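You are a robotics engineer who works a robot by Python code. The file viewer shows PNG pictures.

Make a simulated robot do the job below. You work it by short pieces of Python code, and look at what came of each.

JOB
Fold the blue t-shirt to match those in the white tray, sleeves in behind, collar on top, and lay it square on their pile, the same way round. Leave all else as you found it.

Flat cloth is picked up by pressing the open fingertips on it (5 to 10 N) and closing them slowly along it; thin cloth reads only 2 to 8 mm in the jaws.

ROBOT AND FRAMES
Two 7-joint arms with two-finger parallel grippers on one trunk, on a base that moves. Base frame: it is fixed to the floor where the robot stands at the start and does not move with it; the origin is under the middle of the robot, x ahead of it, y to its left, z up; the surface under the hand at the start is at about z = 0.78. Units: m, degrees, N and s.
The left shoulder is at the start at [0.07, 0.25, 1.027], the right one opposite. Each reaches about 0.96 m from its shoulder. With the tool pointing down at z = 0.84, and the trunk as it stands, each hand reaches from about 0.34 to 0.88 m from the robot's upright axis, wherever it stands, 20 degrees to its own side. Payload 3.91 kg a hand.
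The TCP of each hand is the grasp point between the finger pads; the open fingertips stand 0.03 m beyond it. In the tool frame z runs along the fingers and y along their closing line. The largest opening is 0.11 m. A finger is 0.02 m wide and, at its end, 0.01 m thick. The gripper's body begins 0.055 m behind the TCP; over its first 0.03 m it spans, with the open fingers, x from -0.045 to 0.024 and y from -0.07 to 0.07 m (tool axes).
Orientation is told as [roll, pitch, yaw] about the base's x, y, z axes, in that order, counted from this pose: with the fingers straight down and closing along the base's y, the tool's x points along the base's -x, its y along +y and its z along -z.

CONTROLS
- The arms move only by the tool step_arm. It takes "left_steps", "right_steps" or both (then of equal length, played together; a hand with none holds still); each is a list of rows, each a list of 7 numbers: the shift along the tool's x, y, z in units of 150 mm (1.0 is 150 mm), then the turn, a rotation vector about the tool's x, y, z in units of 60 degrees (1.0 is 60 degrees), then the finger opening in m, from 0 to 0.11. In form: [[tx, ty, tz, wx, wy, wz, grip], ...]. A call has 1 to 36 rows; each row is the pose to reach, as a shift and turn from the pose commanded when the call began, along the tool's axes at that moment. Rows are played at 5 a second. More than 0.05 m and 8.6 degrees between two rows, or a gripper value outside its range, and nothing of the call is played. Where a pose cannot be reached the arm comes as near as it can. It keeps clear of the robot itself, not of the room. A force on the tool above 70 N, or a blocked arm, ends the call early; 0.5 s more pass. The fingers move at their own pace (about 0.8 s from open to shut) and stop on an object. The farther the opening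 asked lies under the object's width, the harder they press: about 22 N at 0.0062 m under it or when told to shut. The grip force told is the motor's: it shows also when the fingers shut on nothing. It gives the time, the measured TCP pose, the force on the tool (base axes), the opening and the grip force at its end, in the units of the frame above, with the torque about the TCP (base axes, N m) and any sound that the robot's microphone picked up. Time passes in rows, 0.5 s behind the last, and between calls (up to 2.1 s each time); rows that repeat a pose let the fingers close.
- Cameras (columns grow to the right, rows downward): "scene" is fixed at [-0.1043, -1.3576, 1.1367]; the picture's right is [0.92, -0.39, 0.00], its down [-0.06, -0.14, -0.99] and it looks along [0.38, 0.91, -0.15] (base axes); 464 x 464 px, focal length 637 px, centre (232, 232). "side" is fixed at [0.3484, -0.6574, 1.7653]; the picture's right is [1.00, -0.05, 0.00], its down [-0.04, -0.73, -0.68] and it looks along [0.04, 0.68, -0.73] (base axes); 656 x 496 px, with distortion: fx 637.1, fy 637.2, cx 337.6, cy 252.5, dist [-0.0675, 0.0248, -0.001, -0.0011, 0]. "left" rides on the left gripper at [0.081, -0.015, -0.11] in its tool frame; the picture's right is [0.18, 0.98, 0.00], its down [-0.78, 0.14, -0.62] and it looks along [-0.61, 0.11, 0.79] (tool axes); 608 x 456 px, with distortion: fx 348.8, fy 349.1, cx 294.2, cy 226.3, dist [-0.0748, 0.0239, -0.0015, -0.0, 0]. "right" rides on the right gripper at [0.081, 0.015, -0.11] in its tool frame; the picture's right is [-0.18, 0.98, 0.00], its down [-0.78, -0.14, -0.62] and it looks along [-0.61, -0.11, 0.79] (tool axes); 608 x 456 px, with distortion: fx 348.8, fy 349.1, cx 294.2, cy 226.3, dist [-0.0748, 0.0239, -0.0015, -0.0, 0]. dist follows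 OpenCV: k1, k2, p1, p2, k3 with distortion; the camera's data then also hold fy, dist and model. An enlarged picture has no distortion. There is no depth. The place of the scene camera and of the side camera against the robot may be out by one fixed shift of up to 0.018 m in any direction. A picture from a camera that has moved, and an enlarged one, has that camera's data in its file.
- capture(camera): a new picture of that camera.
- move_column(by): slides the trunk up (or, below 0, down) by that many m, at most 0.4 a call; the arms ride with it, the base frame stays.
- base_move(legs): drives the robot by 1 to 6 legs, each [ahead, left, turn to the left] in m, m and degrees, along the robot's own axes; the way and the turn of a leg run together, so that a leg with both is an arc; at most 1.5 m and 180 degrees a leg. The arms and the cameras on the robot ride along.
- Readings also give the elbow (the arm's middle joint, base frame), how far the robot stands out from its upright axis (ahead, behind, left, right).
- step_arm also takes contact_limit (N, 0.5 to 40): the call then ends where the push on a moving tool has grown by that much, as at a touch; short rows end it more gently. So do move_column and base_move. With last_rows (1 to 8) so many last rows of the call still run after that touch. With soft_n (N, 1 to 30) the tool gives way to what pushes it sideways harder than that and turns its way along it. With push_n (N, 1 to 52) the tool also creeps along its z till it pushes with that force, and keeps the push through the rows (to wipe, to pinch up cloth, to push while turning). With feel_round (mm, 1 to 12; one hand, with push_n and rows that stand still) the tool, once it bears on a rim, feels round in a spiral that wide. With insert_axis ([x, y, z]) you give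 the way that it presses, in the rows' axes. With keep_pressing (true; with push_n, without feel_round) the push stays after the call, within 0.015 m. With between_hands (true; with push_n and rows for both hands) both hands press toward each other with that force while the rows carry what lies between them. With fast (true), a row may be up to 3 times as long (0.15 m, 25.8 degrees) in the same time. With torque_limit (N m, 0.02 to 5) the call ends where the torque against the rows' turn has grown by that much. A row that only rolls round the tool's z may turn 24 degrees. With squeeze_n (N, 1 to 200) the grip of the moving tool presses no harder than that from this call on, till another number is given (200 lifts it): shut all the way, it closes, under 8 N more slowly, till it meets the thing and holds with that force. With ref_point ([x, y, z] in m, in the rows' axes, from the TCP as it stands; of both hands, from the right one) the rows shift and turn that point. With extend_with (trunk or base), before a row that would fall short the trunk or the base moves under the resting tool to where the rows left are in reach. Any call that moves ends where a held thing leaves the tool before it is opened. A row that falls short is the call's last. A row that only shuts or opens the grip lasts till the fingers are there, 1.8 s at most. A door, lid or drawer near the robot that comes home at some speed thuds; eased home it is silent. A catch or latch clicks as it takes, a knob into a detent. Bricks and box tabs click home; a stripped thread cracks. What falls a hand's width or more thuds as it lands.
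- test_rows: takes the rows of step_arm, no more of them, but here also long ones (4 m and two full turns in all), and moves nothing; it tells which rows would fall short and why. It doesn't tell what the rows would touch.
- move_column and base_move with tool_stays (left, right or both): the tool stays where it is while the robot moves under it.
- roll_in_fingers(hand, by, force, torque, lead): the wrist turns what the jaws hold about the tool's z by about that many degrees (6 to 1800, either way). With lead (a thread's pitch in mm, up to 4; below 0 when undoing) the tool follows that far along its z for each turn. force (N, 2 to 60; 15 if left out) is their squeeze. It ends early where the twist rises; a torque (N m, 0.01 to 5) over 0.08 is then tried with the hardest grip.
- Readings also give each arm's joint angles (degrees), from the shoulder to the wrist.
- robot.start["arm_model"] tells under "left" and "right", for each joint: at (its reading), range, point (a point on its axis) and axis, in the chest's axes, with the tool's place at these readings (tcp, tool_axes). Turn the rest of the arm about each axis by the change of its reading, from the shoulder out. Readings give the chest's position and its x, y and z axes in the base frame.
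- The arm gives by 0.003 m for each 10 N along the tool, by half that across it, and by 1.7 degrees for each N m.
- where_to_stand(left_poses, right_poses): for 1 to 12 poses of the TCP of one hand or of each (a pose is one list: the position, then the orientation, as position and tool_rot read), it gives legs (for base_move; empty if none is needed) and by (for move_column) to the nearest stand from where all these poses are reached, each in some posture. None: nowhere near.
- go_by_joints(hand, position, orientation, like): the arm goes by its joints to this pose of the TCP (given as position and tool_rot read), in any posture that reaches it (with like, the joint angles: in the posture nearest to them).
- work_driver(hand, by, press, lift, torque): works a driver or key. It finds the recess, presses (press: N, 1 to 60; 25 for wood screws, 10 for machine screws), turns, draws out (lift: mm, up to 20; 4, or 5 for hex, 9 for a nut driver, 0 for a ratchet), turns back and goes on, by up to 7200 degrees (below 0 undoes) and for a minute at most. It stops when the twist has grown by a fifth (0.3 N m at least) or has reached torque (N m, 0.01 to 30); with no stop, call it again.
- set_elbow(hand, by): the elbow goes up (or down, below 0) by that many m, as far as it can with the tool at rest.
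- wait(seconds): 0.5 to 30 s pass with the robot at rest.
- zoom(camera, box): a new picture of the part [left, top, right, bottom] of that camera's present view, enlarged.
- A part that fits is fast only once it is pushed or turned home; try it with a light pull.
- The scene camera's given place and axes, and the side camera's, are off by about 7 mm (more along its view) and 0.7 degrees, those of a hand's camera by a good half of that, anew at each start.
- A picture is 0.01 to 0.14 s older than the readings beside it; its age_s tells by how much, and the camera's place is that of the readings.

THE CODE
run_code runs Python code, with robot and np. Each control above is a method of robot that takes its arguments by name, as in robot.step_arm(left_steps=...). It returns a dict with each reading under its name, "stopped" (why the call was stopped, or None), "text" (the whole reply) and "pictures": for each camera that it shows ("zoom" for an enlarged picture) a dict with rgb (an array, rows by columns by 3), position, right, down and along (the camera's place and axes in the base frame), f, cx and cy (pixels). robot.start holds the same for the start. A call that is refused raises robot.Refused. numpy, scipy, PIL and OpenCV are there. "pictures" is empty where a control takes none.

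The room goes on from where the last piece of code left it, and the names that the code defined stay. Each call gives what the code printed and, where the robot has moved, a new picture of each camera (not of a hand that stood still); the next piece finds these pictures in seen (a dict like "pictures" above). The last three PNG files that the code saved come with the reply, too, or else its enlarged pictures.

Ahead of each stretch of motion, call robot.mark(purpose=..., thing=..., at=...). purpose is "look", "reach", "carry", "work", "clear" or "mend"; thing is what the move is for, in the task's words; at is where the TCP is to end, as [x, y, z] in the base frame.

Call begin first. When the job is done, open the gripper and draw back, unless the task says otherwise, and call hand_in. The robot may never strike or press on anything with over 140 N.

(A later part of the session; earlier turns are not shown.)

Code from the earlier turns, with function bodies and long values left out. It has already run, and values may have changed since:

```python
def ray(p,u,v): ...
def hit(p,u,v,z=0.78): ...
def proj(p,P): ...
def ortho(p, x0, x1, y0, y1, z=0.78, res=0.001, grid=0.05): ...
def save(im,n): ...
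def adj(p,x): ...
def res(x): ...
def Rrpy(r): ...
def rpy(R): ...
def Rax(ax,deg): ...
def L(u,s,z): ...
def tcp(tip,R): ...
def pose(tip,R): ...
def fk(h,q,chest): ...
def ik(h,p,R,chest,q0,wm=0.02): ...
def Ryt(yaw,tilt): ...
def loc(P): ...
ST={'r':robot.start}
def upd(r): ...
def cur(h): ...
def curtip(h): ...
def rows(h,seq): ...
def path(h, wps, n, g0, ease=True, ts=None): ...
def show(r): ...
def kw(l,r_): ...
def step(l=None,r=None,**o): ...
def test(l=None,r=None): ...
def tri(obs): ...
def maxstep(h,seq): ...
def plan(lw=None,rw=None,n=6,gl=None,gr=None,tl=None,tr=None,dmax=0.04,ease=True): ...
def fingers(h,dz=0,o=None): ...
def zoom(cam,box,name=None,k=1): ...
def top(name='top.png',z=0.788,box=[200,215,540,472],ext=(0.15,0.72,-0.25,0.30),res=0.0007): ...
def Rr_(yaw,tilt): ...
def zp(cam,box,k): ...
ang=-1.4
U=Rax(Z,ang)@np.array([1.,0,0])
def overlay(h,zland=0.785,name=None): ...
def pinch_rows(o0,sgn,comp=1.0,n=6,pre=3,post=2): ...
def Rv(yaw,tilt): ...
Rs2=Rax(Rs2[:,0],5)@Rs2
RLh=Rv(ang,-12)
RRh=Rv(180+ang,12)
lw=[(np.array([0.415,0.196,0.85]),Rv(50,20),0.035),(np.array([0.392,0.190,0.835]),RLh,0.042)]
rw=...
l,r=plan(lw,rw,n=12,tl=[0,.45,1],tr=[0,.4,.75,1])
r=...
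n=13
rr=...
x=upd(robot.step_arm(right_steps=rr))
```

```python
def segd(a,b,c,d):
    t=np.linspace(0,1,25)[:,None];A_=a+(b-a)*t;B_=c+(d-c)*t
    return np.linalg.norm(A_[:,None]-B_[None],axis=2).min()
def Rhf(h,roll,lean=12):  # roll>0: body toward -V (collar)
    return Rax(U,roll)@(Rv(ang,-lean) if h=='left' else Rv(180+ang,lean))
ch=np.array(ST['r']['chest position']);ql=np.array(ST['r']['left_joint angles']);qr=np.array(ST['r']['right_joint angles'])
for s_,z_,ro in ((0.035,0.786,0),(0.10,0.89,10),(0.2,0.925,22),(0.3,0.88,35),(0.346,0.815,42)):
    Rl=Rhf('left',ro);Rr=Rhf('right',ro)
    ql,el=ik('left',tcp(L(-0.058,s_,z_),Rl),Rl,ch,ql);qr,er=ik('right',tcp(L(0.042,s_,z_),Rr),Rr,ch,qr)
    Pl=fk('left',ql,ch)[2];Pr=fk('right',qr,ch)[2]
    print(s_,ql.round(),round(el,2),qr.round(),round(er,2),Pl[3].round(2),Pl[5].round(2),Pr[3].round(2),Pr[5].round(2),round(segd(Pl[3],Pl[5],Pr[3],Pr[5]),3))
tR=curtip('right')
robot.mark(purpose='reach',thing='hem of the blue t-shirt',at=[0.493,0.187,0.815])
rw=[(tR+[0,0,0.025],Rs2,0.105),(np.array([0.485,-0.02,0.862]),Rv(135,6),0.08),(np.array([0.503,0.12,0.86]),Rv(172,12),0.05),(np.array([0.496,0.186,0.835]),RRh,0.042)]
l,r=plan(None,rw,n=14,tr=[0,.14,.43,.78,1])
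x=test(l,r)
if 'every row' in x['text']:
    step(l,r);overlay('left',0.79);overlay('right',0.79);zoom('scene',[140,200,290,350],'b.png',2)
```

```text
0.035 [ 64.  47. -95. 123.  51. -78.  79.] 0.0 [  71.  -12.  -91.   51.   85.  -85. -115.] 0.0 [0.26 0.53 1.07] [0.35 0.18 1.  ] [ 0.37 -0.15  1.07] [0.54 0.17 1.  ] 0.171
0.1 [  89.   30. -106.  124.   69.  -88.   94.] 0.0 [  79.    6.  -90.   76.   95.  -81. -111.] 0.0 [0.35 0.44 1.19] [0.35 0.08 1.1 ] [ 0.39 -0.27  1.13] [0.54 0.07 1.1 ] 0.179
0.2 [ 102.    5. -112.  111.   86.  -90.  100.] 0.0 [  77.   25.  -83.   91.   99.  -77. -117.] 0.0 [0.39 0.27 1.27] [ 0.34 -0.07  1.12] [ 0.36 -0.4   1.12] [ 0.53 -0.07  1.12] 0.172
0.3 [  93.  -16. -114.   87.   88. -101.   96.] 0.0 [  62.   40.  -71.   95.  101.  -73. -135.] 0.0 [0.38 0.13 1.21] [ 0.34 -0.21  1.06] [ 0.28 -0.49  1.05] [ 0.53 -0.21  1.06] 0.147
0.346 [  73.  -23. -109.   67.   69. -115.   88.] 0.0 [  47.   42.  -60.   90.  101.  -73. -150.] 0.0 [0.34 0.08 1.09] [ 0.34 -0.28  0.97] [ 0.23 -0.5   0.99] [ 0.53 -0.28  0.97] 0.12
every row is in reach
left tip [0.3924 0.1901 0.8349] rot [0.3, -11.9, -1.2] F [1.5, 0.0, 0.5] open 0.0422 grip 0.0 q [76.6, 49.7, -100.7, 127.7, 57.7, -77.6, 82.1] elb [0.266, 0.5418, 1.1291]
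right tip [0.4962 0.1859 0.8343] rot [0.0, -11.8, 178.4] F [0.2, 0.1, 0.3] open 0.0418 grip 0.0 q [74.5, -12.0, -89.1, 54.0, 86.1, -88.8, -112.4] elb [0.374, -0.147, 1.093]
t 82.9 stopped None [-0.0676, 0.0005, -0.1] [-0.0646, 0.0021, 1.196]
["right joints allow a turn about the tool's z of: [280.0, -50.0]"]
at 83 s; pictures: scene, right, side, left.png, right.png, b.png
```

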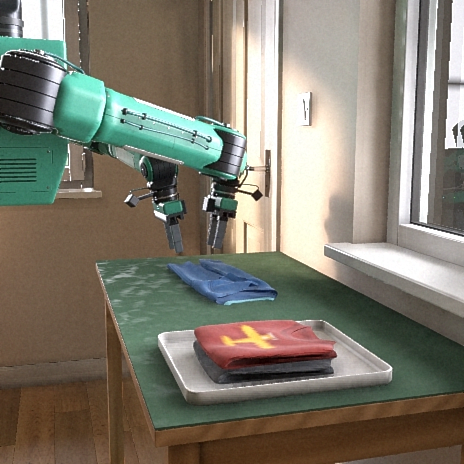

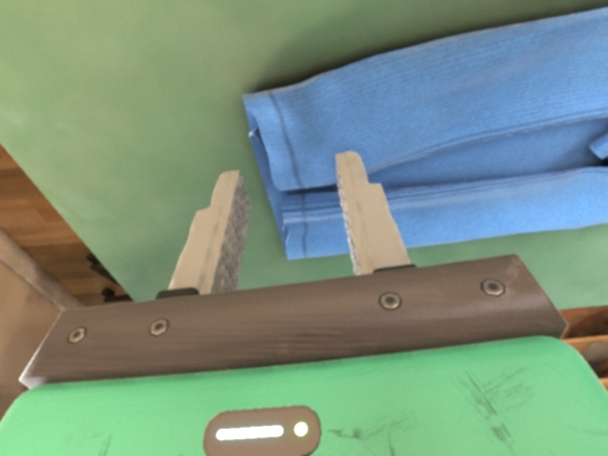

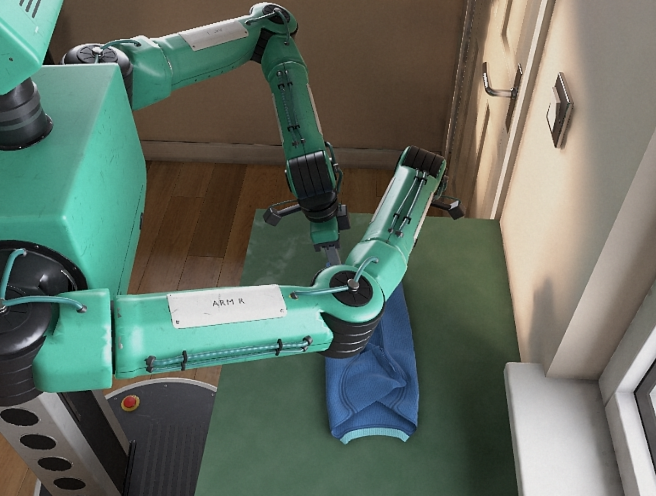

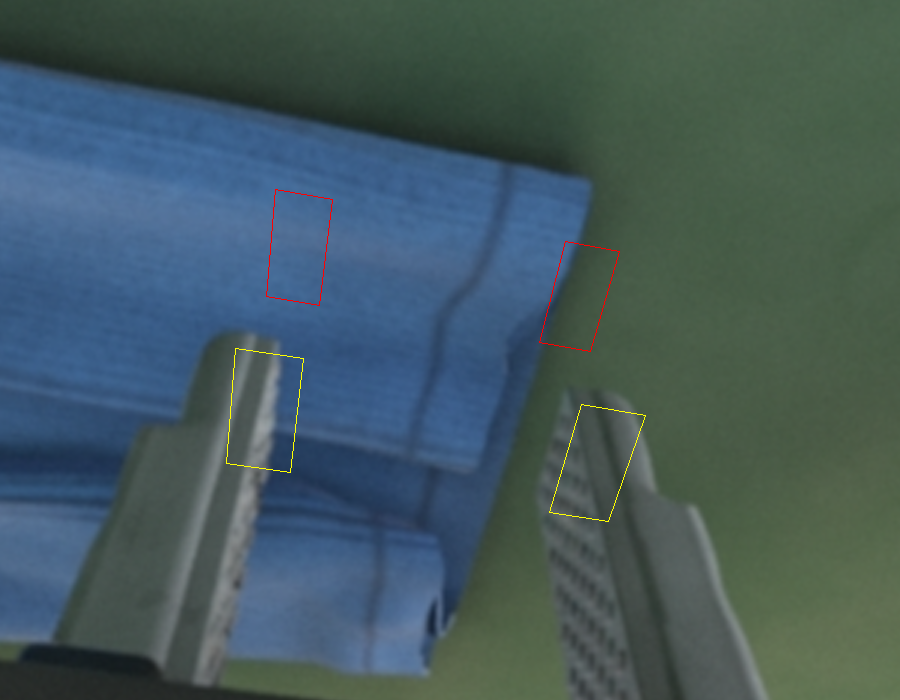

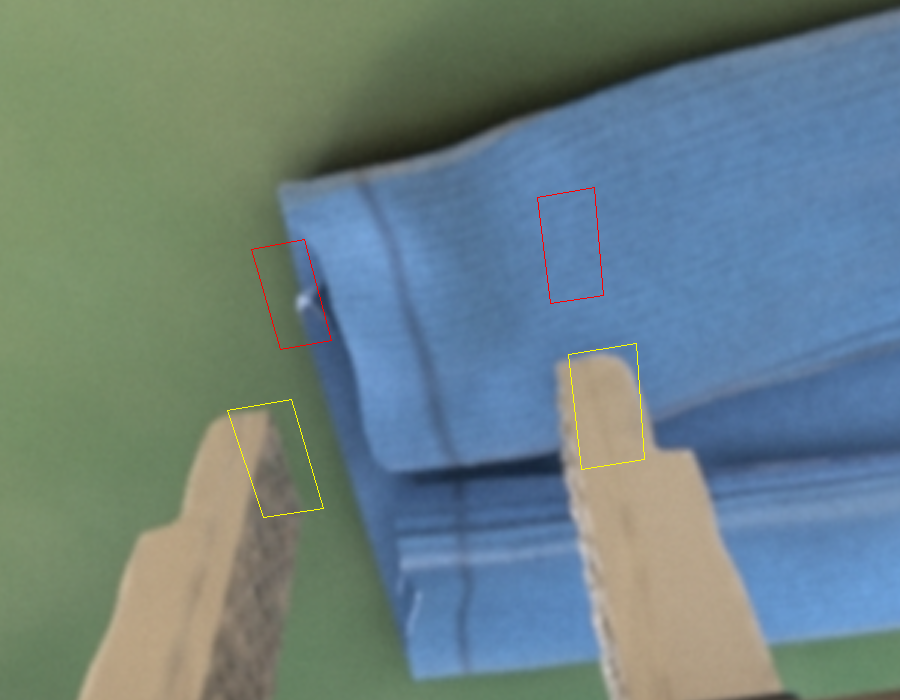

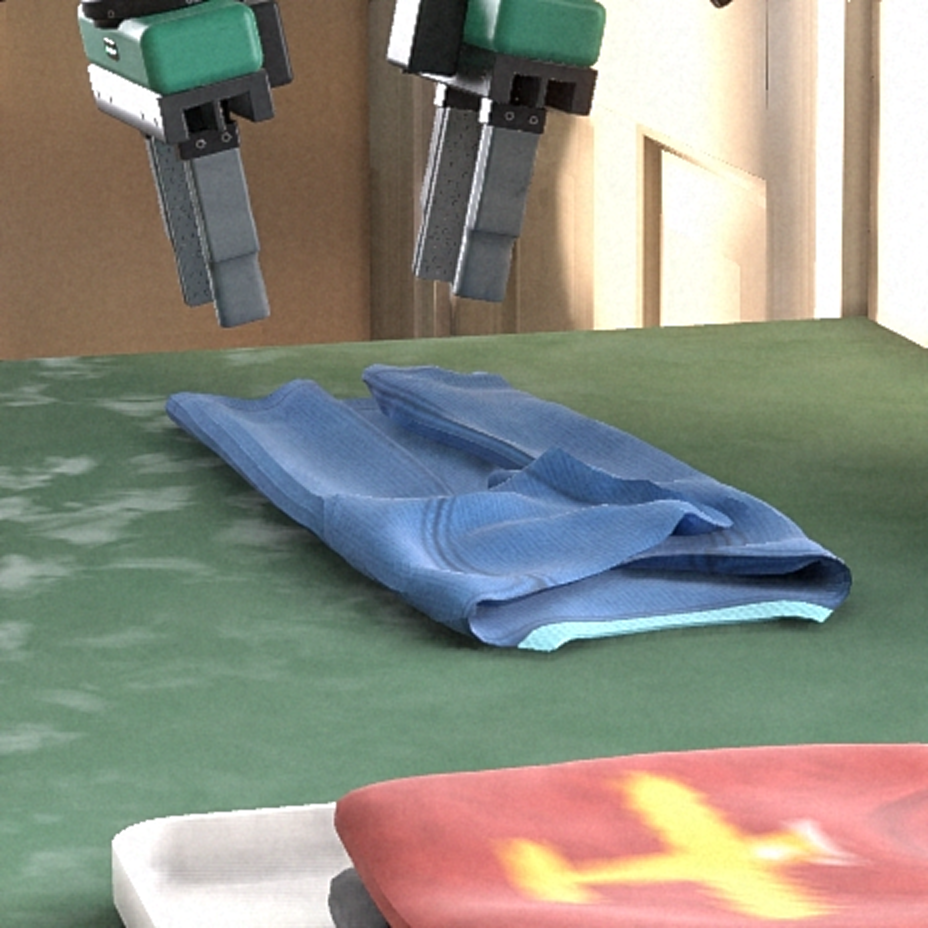

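```python
tl_=np.array([0.391,0.187,0.781]);tr_=np.array([0.495,0.179,0.779])
l,r=plan([(tl_+[0,0,0.025],RLh,0.042),(tl_,RLh,0.042)],[(tr_+[0,0,0.025],RRh,0.042),(tr_,RRh,0.042)],n=10,tl=[0,.5,1],tr=[0,.5,1],ease=False)
step(l,r,contact_limit=4)
x=upd(robot.step_arm(left_steps=pinch_rows(0.042,-1,n=9,pre=4),right_steps=pinch_rows(0.042,1,n=9,pre=4),push_n=8));show(x)
zoom('left',[150,40,430,250],'a.png',1.5);zoom('right',[150,40,430,250],'b.png',1.5);zoom('scene',[150,220,290,360],'c.png',2)
```

```text
left tip [0.3911 0.1869 0.7889] rot [0.3, -11.9, -1.2] F [-0.2, -0.7, 2.2] open 0.0418 grip 0.0 q [71.5, 48.1, -102.3, 124.3, 52.0, -74.7, 82.6] elb [0.266, 0.5353, 1.103]
right tip [0.4946 0.1791 0.7856] rot [0.2, -11.9, 178.8] F [0.2, 0.3, 0.5] open 0.0418 grip 0.0 q [71.1, -12.3, -91.6, 51.4, 84.5, -85.4, -114.9] elb [0.366, -0.145, 1.07]
t 85.8 stopped stopped in row 10 (left hand): the force on the tool changed by as much as was asked; the commanded pose now lies on the row's line, as far along as the tool got [-0.0676, 0.0005, -0.1] [-0.0648, 0.0018, 1.1958]
["left joints allow a turn about the tool's z of: [280.0, -170.0]", "right joints allow a turn about the tool's z of: [290.0, -50.0]", "stopped in row 10 (left hand): the force on the tool changed by as much as was asked; the commanded pose now lies on the row's line, as far along as the tool got"]
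left tip [0.3915 0.1699 0.7877] rot [0.3, -12.0, -1.3] F [0.1, 2.4, 8.0] open 0.0068 grip 8.8 q [70.9, 45.4, -101.7, 123.4, 51.9, -75.9, 84.0] elb [0.2779, 0.5211, 1.096]
right tip [0.493  0.1619 0.7843] rot [-0.2, -11.9, 179.0] F [-0.2, 2.5, 8.2] open 0.0072 grip 10.5 q [70.7, -9.2, -91.2, 55.2, 84.1, -85.3, -114.3] elb [0.3701, -0.1661, 1.067]
t 93.8 stopped None [-0.0676, 0.0005, -0.1] [-0.0663, 0.0018, 1.1961]
["left joints allow a turn about the tool's z of: [280.0, -170.0]", "right joints allow a turn about the tool's z of: [290.0, -50.0]"]
at 94 s; pictures: scene, right, left, side, a.png, b.png, c.png
```

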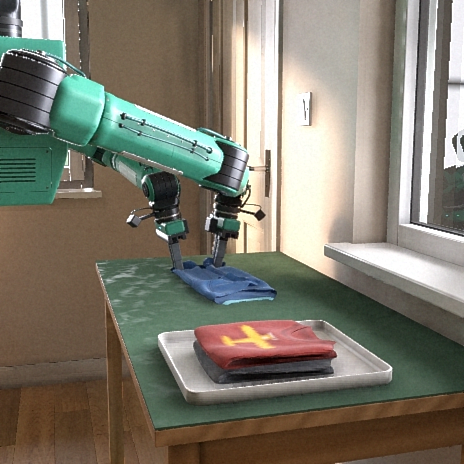

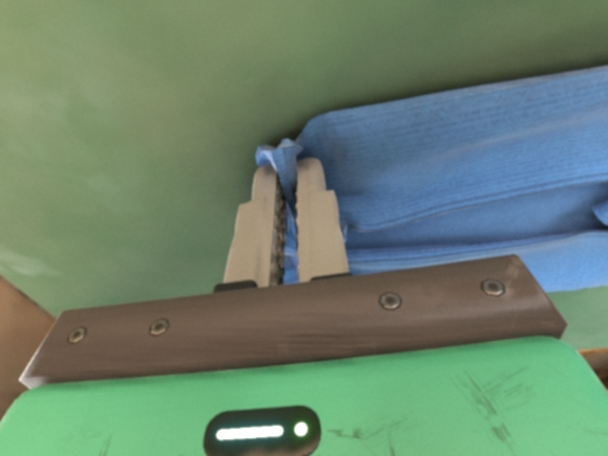

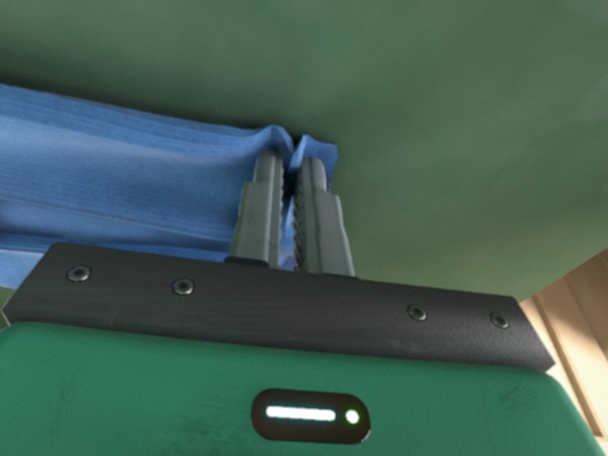

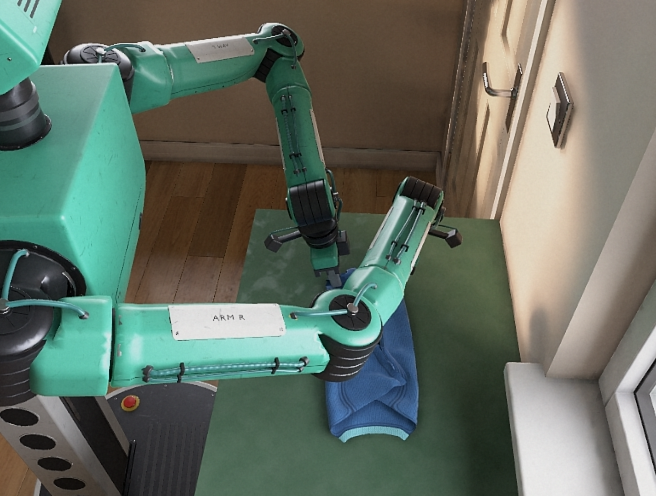

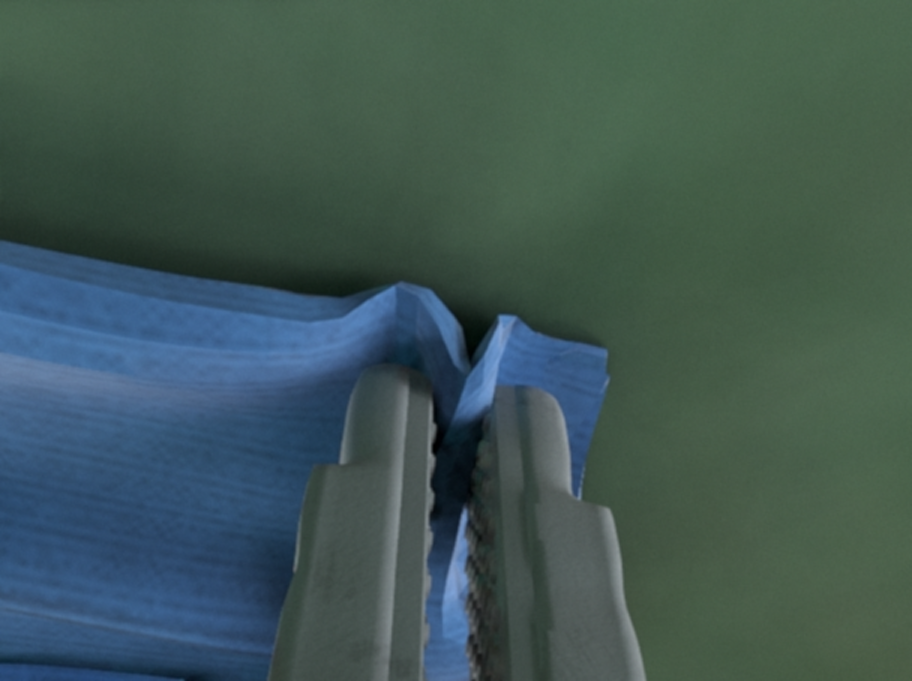

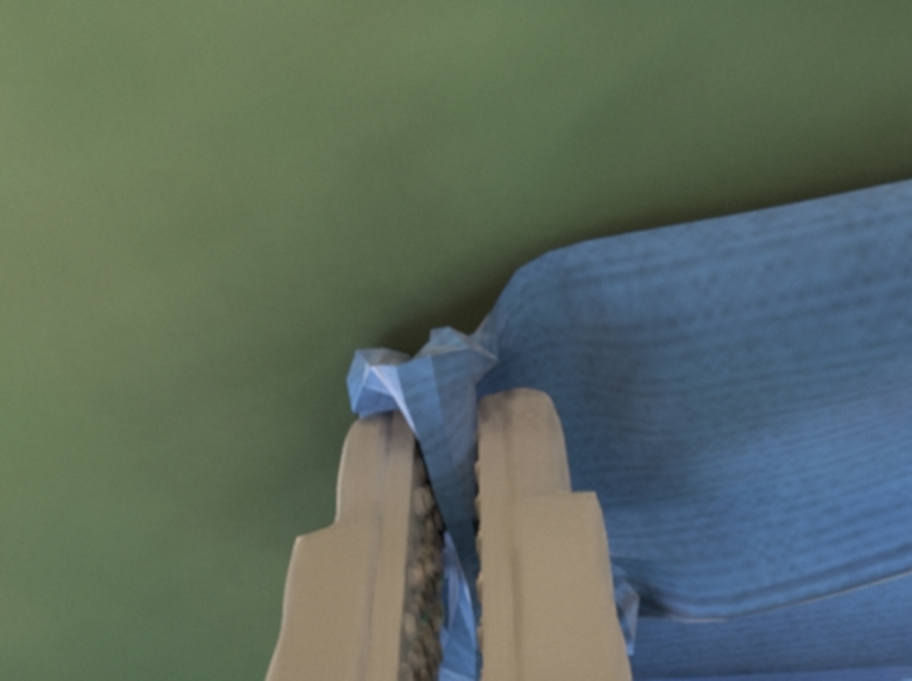

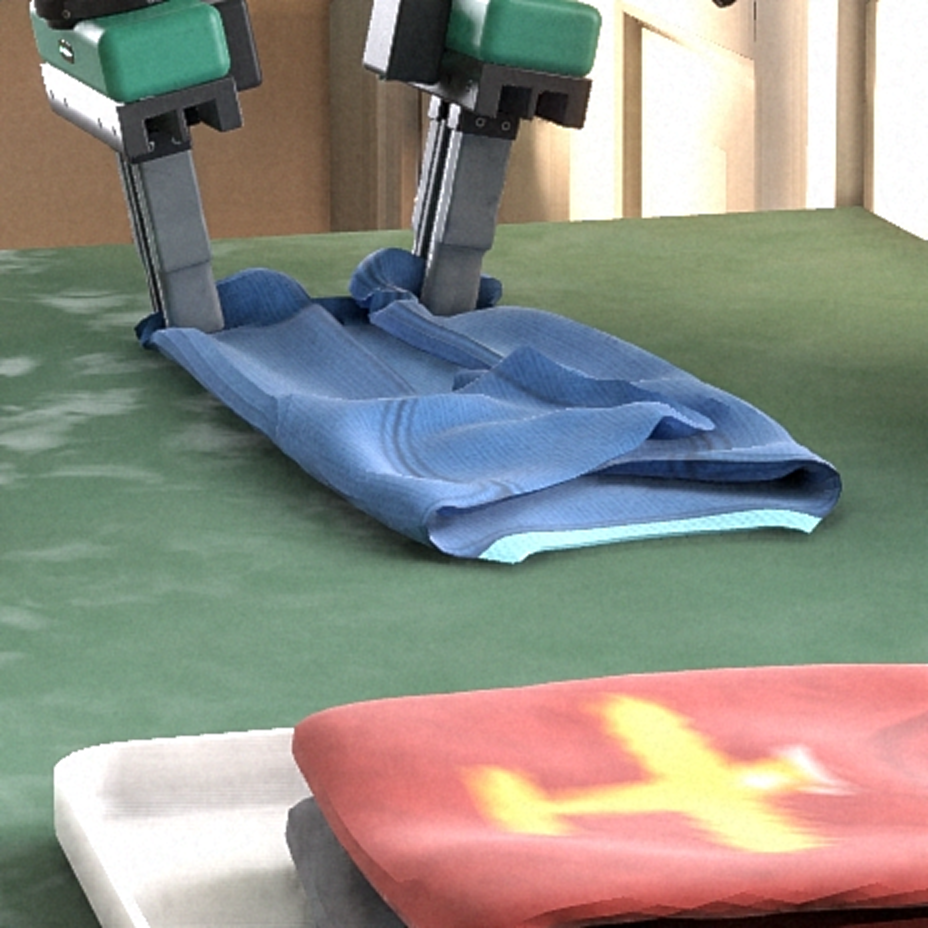

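```python
tL=curtip('left');tR=curtip('right')
def arc(t0,yend,zend,h,rollend):
    yc=(t0[1]+yend)/2;a=(t0[1]-yend)/2;w=[]
    for f in (0.2,0.4,0.6,0.8,1.0):
        th=np.pi*f*0.985
        z=t0[2]+0.133*np.sin(th) if f<1 else zend
        w.append((np.array([t0[0]-0.002*f,yc+a*np.cos(th) if f<1 else yend,z]),Rhf(h,rollend*f**1.1,12+3*f),0))
    return w
l,r=plan(arc(tL,-0.120,0.822,'left',28),arc(tR,-0.124,0.820,'right',28),n=24,gl=0,gr=0,tl=[0,.2,.4,.6,.8,1],tr=[0,.2,.4,.6,.8,1])
robot.mark(purpose='work',thing='fold the blue t-shirt in half, hem to collar',at=[0.44,-0.135,0.848])
x=test(l,r)
if 'every row' in x['text']:
    step(l,r);top('a.png');zoom('scene',[170,210,310,350],'b.png',2)
```

```text
every row is in reach
left tip [ 0.3886 -0.1231  0.8204] rot [28.6, -13.4, -8.7] F [0.3, 0.3, -1.1] open 0.0065 grip 6.9 q [81.3, -15.1, -110.4, 84.1, 72.5, -100.8, 97.4] elb [0.3762, 0.128, 1.1323]
right tip [ 0.4899 -0.126   0.8171] rot [-28.5, -13.1, -174.5] F [-0.7, -0.3, 0.1] open 0.0065 grip 9.1 q [60.5, 39.5, -74.8, 90.4, 97.3, -75.8, -138.3] elb [0.2821, -0.49, 1.0429]
t 99.6 stopped None [-0.0676, 0.0005, -0.1] [-0.0647, -0.0022, 1.1961]
["left joints allow a turn about the tool's z of: [270.0, -80.0]", "right joints allow a turn about the tool's z of: [310.0, -30.0]"]
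at 100 s; pictures: scene, right, left, side, a.png, b.png
```

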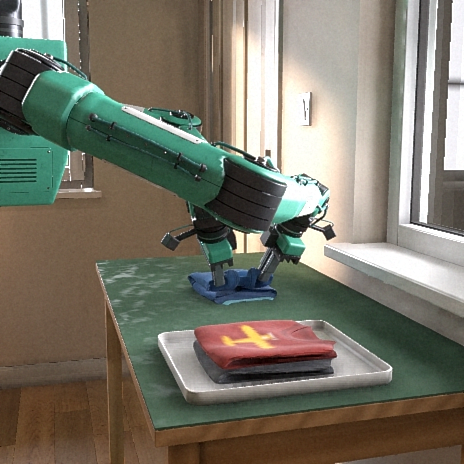

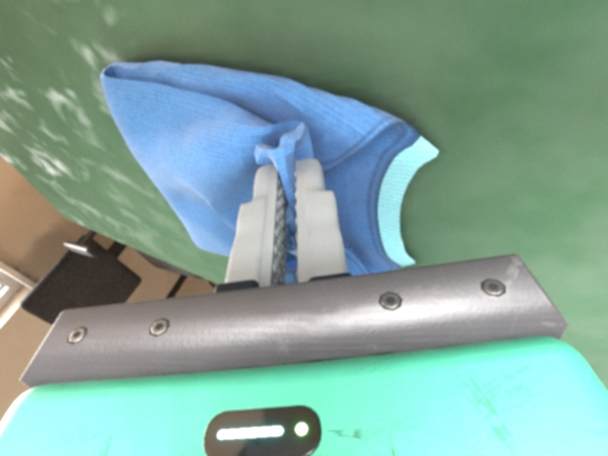

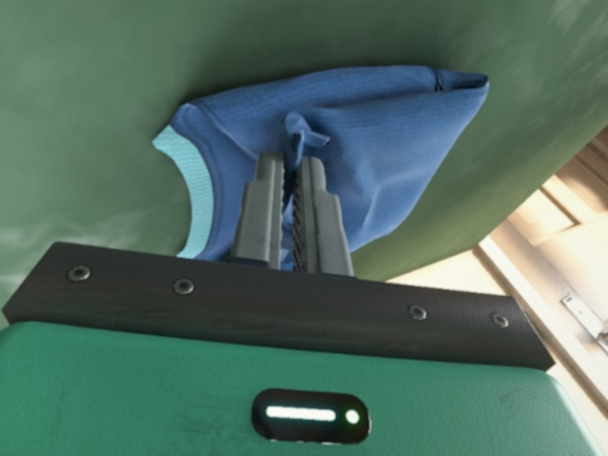

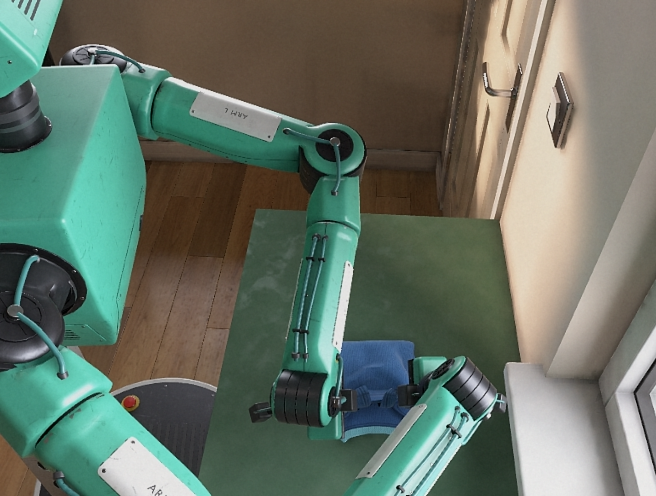

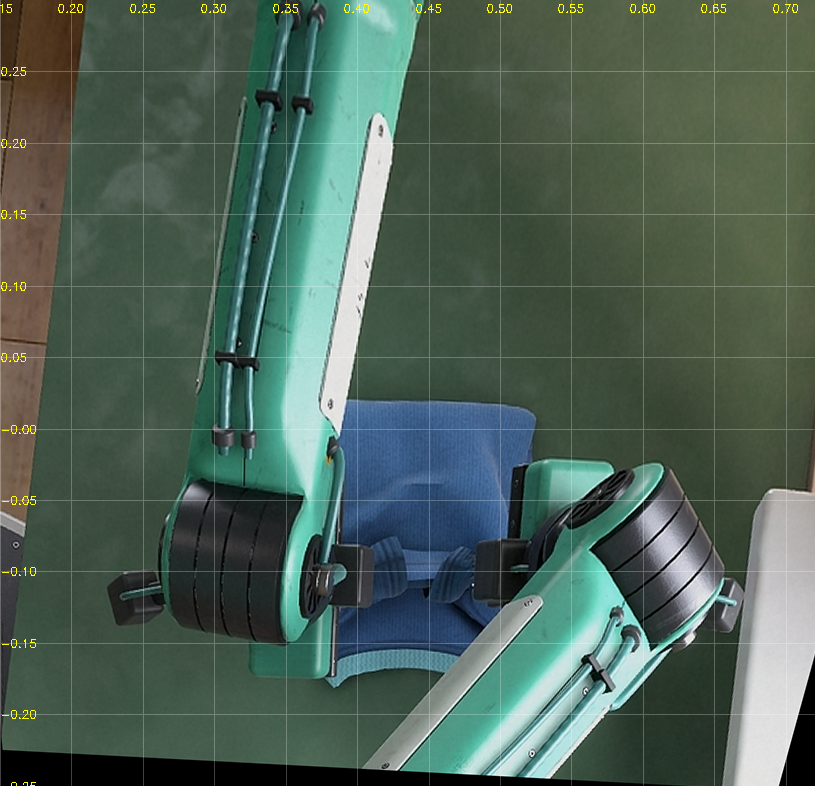

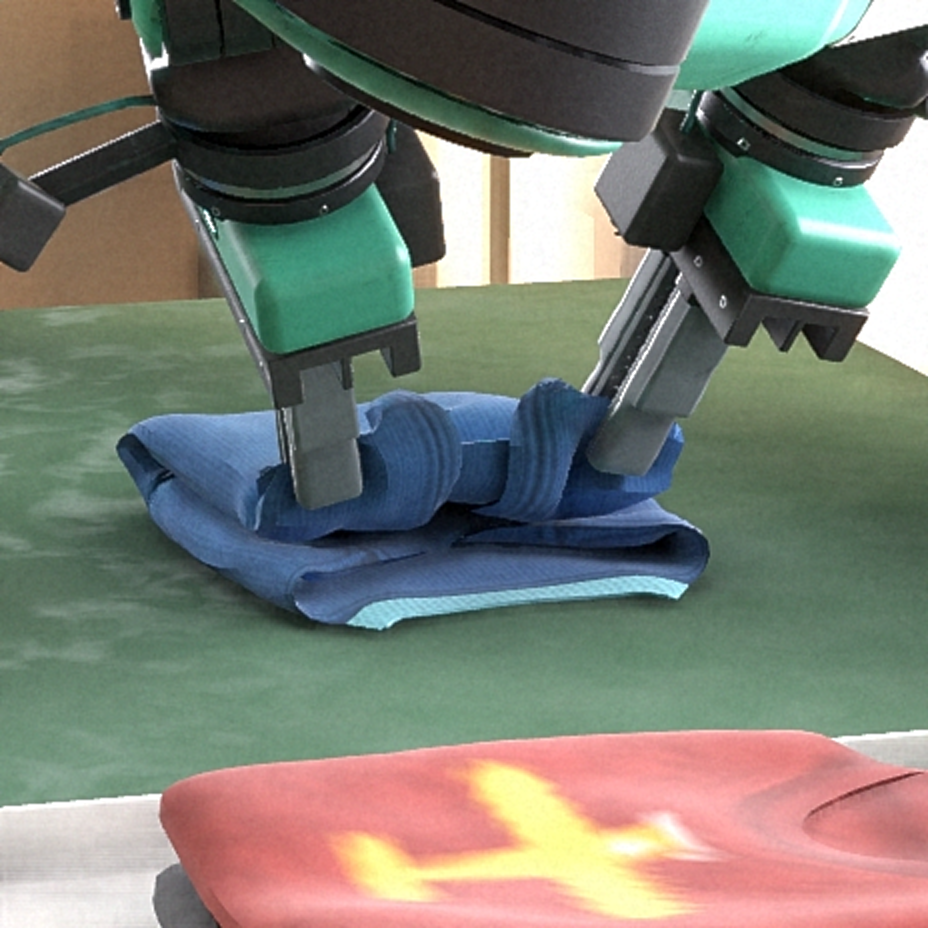

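```python
tL=curtip('left');tR=curtip('right');RL_=cur('left')[1];RR_=cur('right')[1]
robot.mark(purpose='clear',thing='hem of the blue t-shirt',at=[0.44,-0.15,0.865])
lw=[(tL+[0,-0.004,0.0],RL_,0),(tL+[0,-0.010,0.012],RL_,0.035),(tL+[0,-0.020,0.022],RL_,0.045)]
rw=[(tR+[0,-0.004,0.0],RR_,0),(tR+[0,-0.010,0.012],RR_,0.035),(tR+[0,-0.020,0.022],RR_,0.045)]
l,r=plan(lw,rw,n=7,gl=0,gr=0,tl=[0,.2,.65,1],tr=[0,.2,.65,1],ease=False)
x=test(l,r)
if 'every row' in x['text']:
    step(l,r);top('a.png');zoom('scene',[180,230,290,340],'b.png',2)
```

```text
every row is in reach
left tip [ 0.3885 -0.1421  0.8427] rot [28.7, -13.1, -8.7] F [0.5, 0.1, -1.1] open 0.0452 grip 0.1 q [82.4, -17.2, -108.1, 81.8, 74.0, -102.9, 96.0] elb [0.3729, 0.1131, 1.1399]
right tip [ 0.49   -0.1464  0.8388] rot [-28.9, -13.2, -174.5] F [-0.5, 0.0, 0.1] open 0.0445 grip 0.1 q [61.3, 42.1, -73.3, 91.9, 99.2, -77.9, -138.9] elb [0.2752, -0.5041, 1.0531]
t 102.1 stopped None [-0.0676, 0.0005, -0.1] [-0.0647, -0.0023, 1.1961]
["left joints allow a turn about the tool's z of: [270.0, -80.0]", "right joints allow a turn about the tool's z of: [340.0, -30.0]"]
at 102 s; pictures: scene, right, left, side, a.png, b.png
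```

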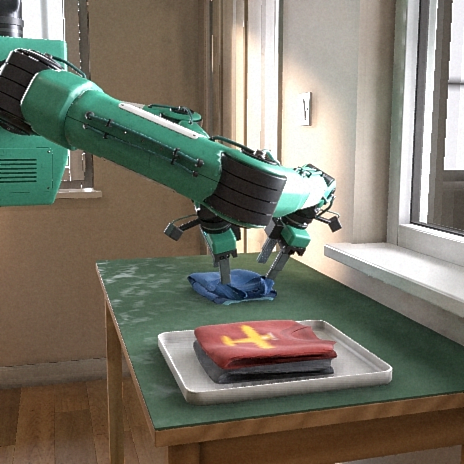

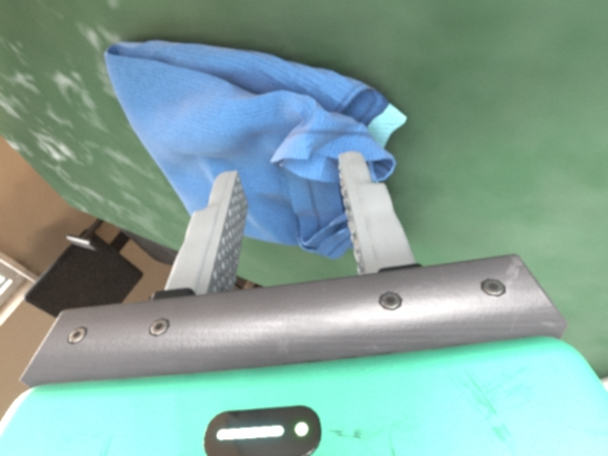

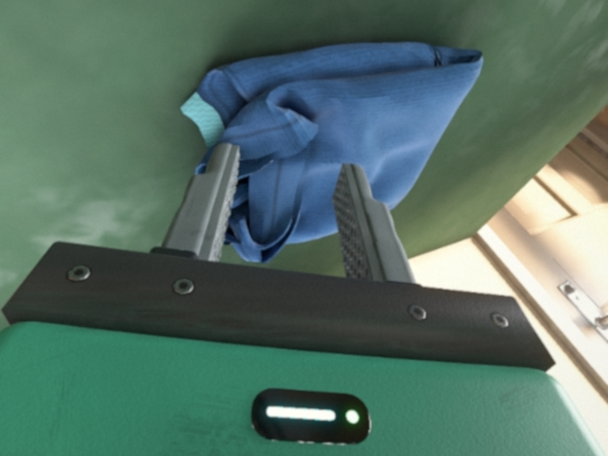

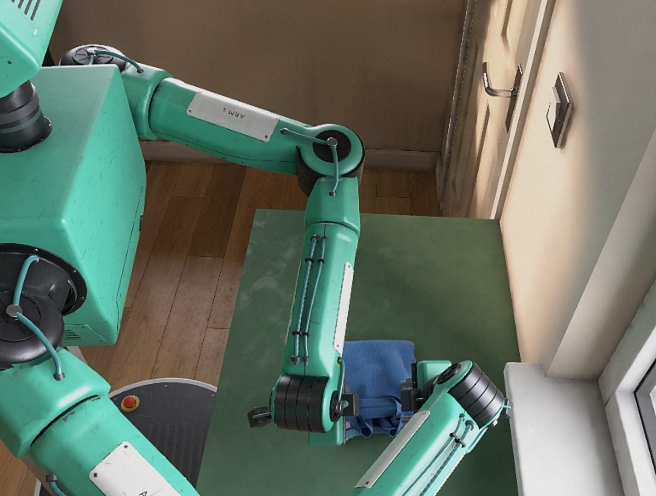

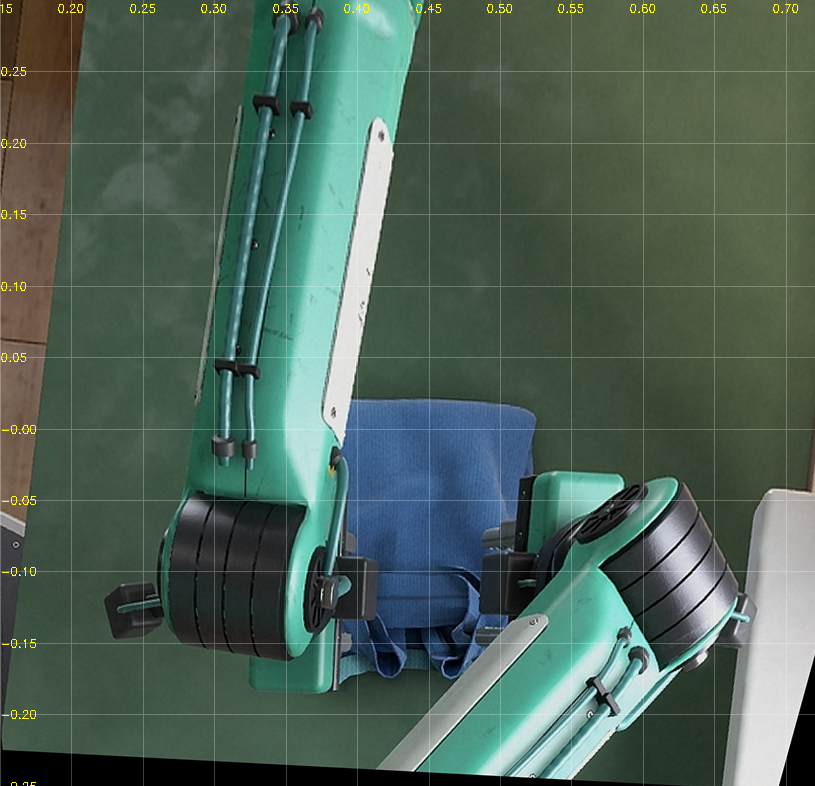

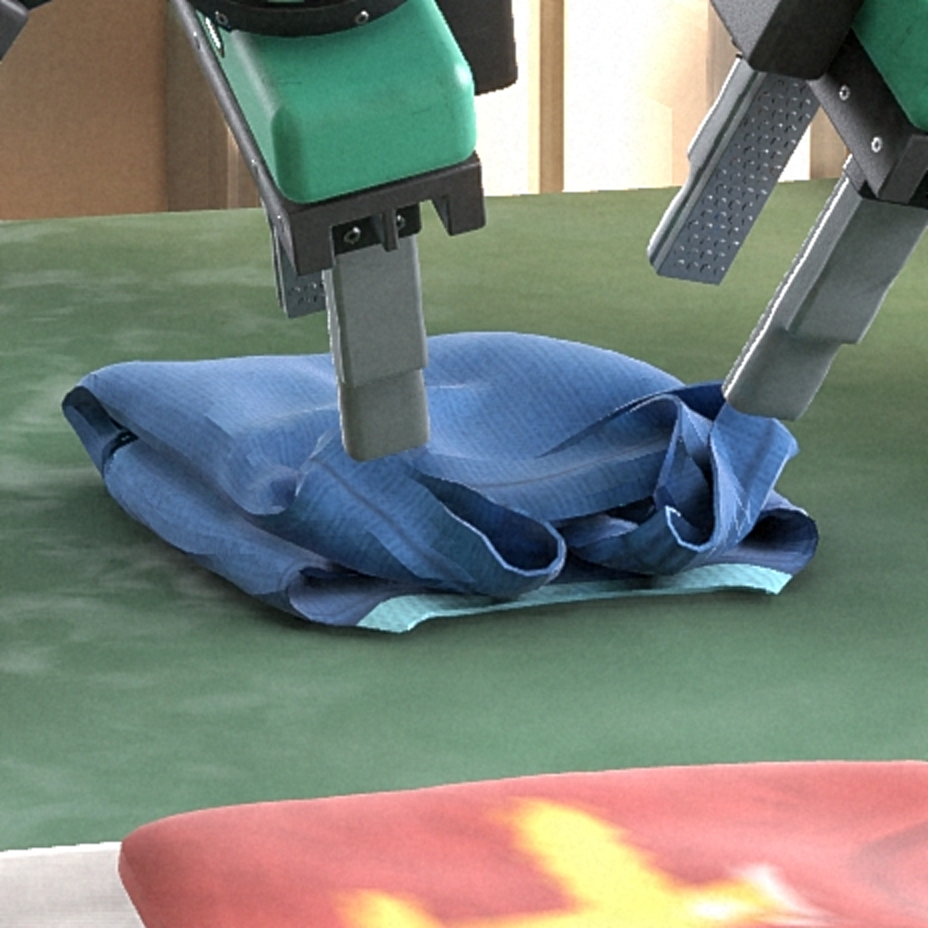

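```python
robot.mark(purpose='work',thing='smooth the turned-back hem of the blue t-shirt',at=[0.44,-0.078,0.82])
RLs=Rhf('left',-3,11);RRs=Rhf('right',-3,11)
lw=[(np.array([0.394,-0.10,0.848]),Rhf('left',8,12),0.01),(np.array([0.399,-0.076,0.832]),RLs,0.0),(np.array([0.400,-0.075,0.806]),RLs,0.0)]
rw=[(np.array([0.489,-0.103,0.846]),Rhf('right',8,12),0.01),(np.array([0.487,-0.078,0.829]),RRs,0.0),(np.array([0.486,-0.077,0.803]),RRs,0.0)]
l,r=plan(lw,rw,n=10,tl=[0,.42,.75,1],tr=[0,.42,.75,1])
x=test(l,r)
if 'every row' in x['text']:
    step(l,r)
    l,r=plan([(np.array([0.400,-0.075,0.785]),RLs,0.0)],[(np.array([0.486,-0.077,0.782]),RRs,0.0)],n=6,gl=0,gr=0,ease=False)
    step(l,r,contact_limit=3)
```

```text
every row is in reach
left tip [ 0.4005 -0.0746  0.8055] rot [-3.2, -11.1, -0.8] F [-0.1, 0.3, 0.4] open 0.0 grip 17.4 q [76.7, 9.9, -103.2, 104.8, 61.1, -77.3, 99.5] elb [0.3859, 0.2999, 1.101]
right tip [ 0.4854 -0.0761  0.8029] rot [3.4, -11.0, 178.1] F [0.0, 0.0, -0.1] open 0.0 grip 17.9 q [70.2, 23.3, -88.2, 88.0, 80.6, -90.7, -113.4] elb [0.3539, -0.3901, 1.0699]
t 104.6 stopped None [-0.0676, 0.0005, -0.1] [-0.0644, -0.0005, 1.1963]
["left joints allow a turn about the tool's z of: [280.0, -120.0]", "right joints allow a turn about the tool's z of: [290.0, -50.0]"]
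left tip [ 0.3994 -0.0748  0.7945] rot [-3.2, -11.1, -0.8] F [0.2, -0.4, 1.1] open 0.0 grip 17.8 q [75.9, 9.7, -103.9, 104.2, 60.2, -76.6, 99.6] elb [0.3851, 0.2982, 1.094]
right tip [ 0.4858 -0.0757  0.7921] rot [2.9, -11.1, 178.0] F [-0.1, 0.6, 2.4] open 0.0 grip 17.5 q [69.3, 23.2, -88.3, 87.3, 80.0, -89.7, -113.9] elb [0.3521, -0.389, 1.064]
t 106.2 stopped stopped in row 5 (right hand): the force on the tool changed by as much as was asked; the commanded pose now lies on the row's line, as far along as the tool got [-0.0676, 0.0005, -0.1] [-0.0645, -0.0005, 1.1956]
["left joints allow a turn about the tool's z of: [280.0, -120.0]", "right joints allow a turn about the tool's z of: [300.0, -50.0]", "stopped in row 5 (right hand): the force on the tool changed by as much as was asked; the commanded pose now lies on the row's line, as far along as the tool got"]
at 106 s; pictures: scene, right, left, side
```

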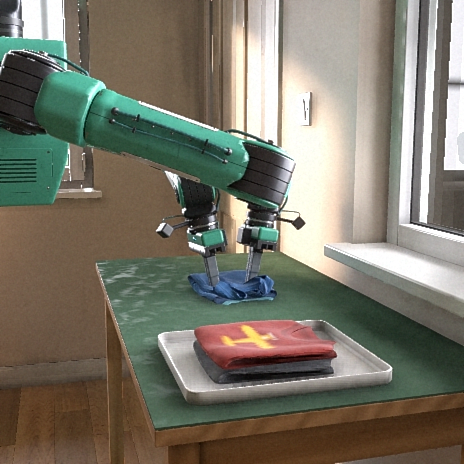

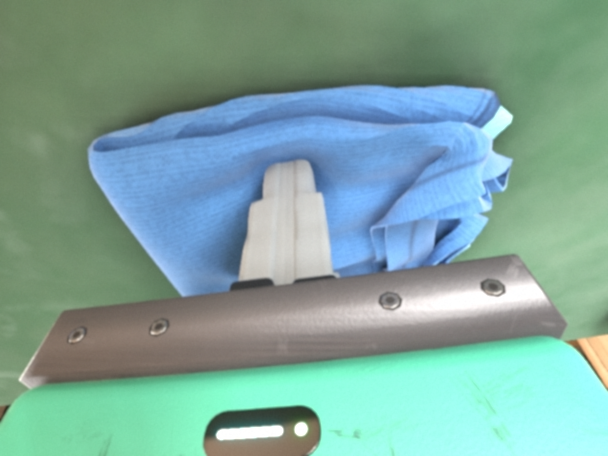

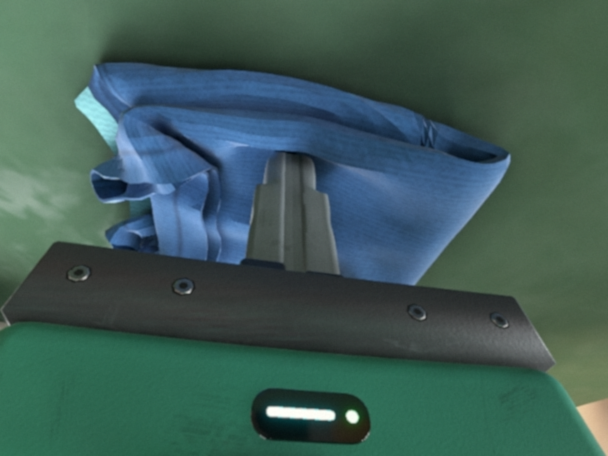

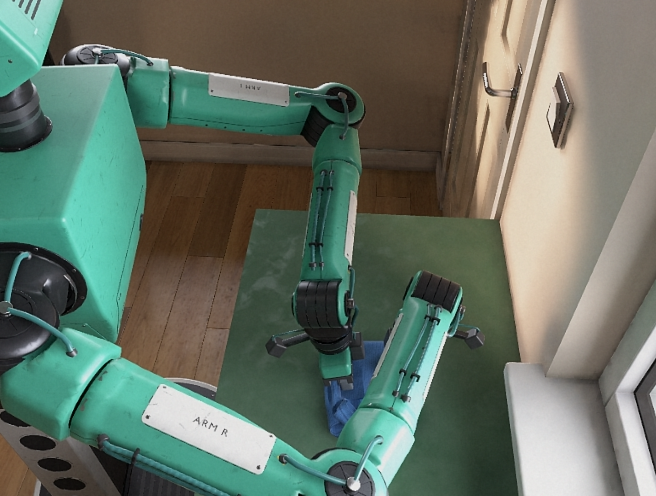

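```python
n=13
def spread(sg,o=0.10,dz=0.0005): return [[0,sg*0.0015/0.15,dz/0.15,0,0,0,0.0]]+[[0,sg*(o*min(i+0.6,n)/n)/2/0.15,dz/0.15,0,0,0,o*i/n] for i in range(1,n+1)]
x=upd(robot.step_arm(left_steps=spread(-1,0.102,0.0008),right_steps=spread(1,0.102,0.0003)));show(x)
zoom('scene',[180,230,290,340],'b.png',2)
```

```text
left tip [ 0.3986 -0.1252  0.7968] rot [-2.8, -11.0, -0.8] F [-0.2, 0.4, 0.9] open 0.1018 grip 0.4 q [74.9, 2.6, -102.3, 97.7, 61.2, -78.4, 99.5] elb [0.386, 0.2489, 1.0871]
right tip [ 0.4846 -0.1272  0.7944] rot [2.9, -11.2, 178.0] F [0.2, 1.0, 2.5] open 0.1022 grip 0.4 q [69.1, 29.7, -87.7, 90.7, 80.1, -89.7, -116.9] elb [0.335, -0.431, 1.0691]
t 109.5 stopped None [-0.0676, 0.0005, -0.1] [-0.0646, -0.0009, 1.1957]
["left joints allow a turn about the tool's z of: [280.0, -110.0]", "right joints allow a turn about the tool's z of: [300.0, -50.0]"]
at 110 s; pictures: scene, right, left, side, b.png
```

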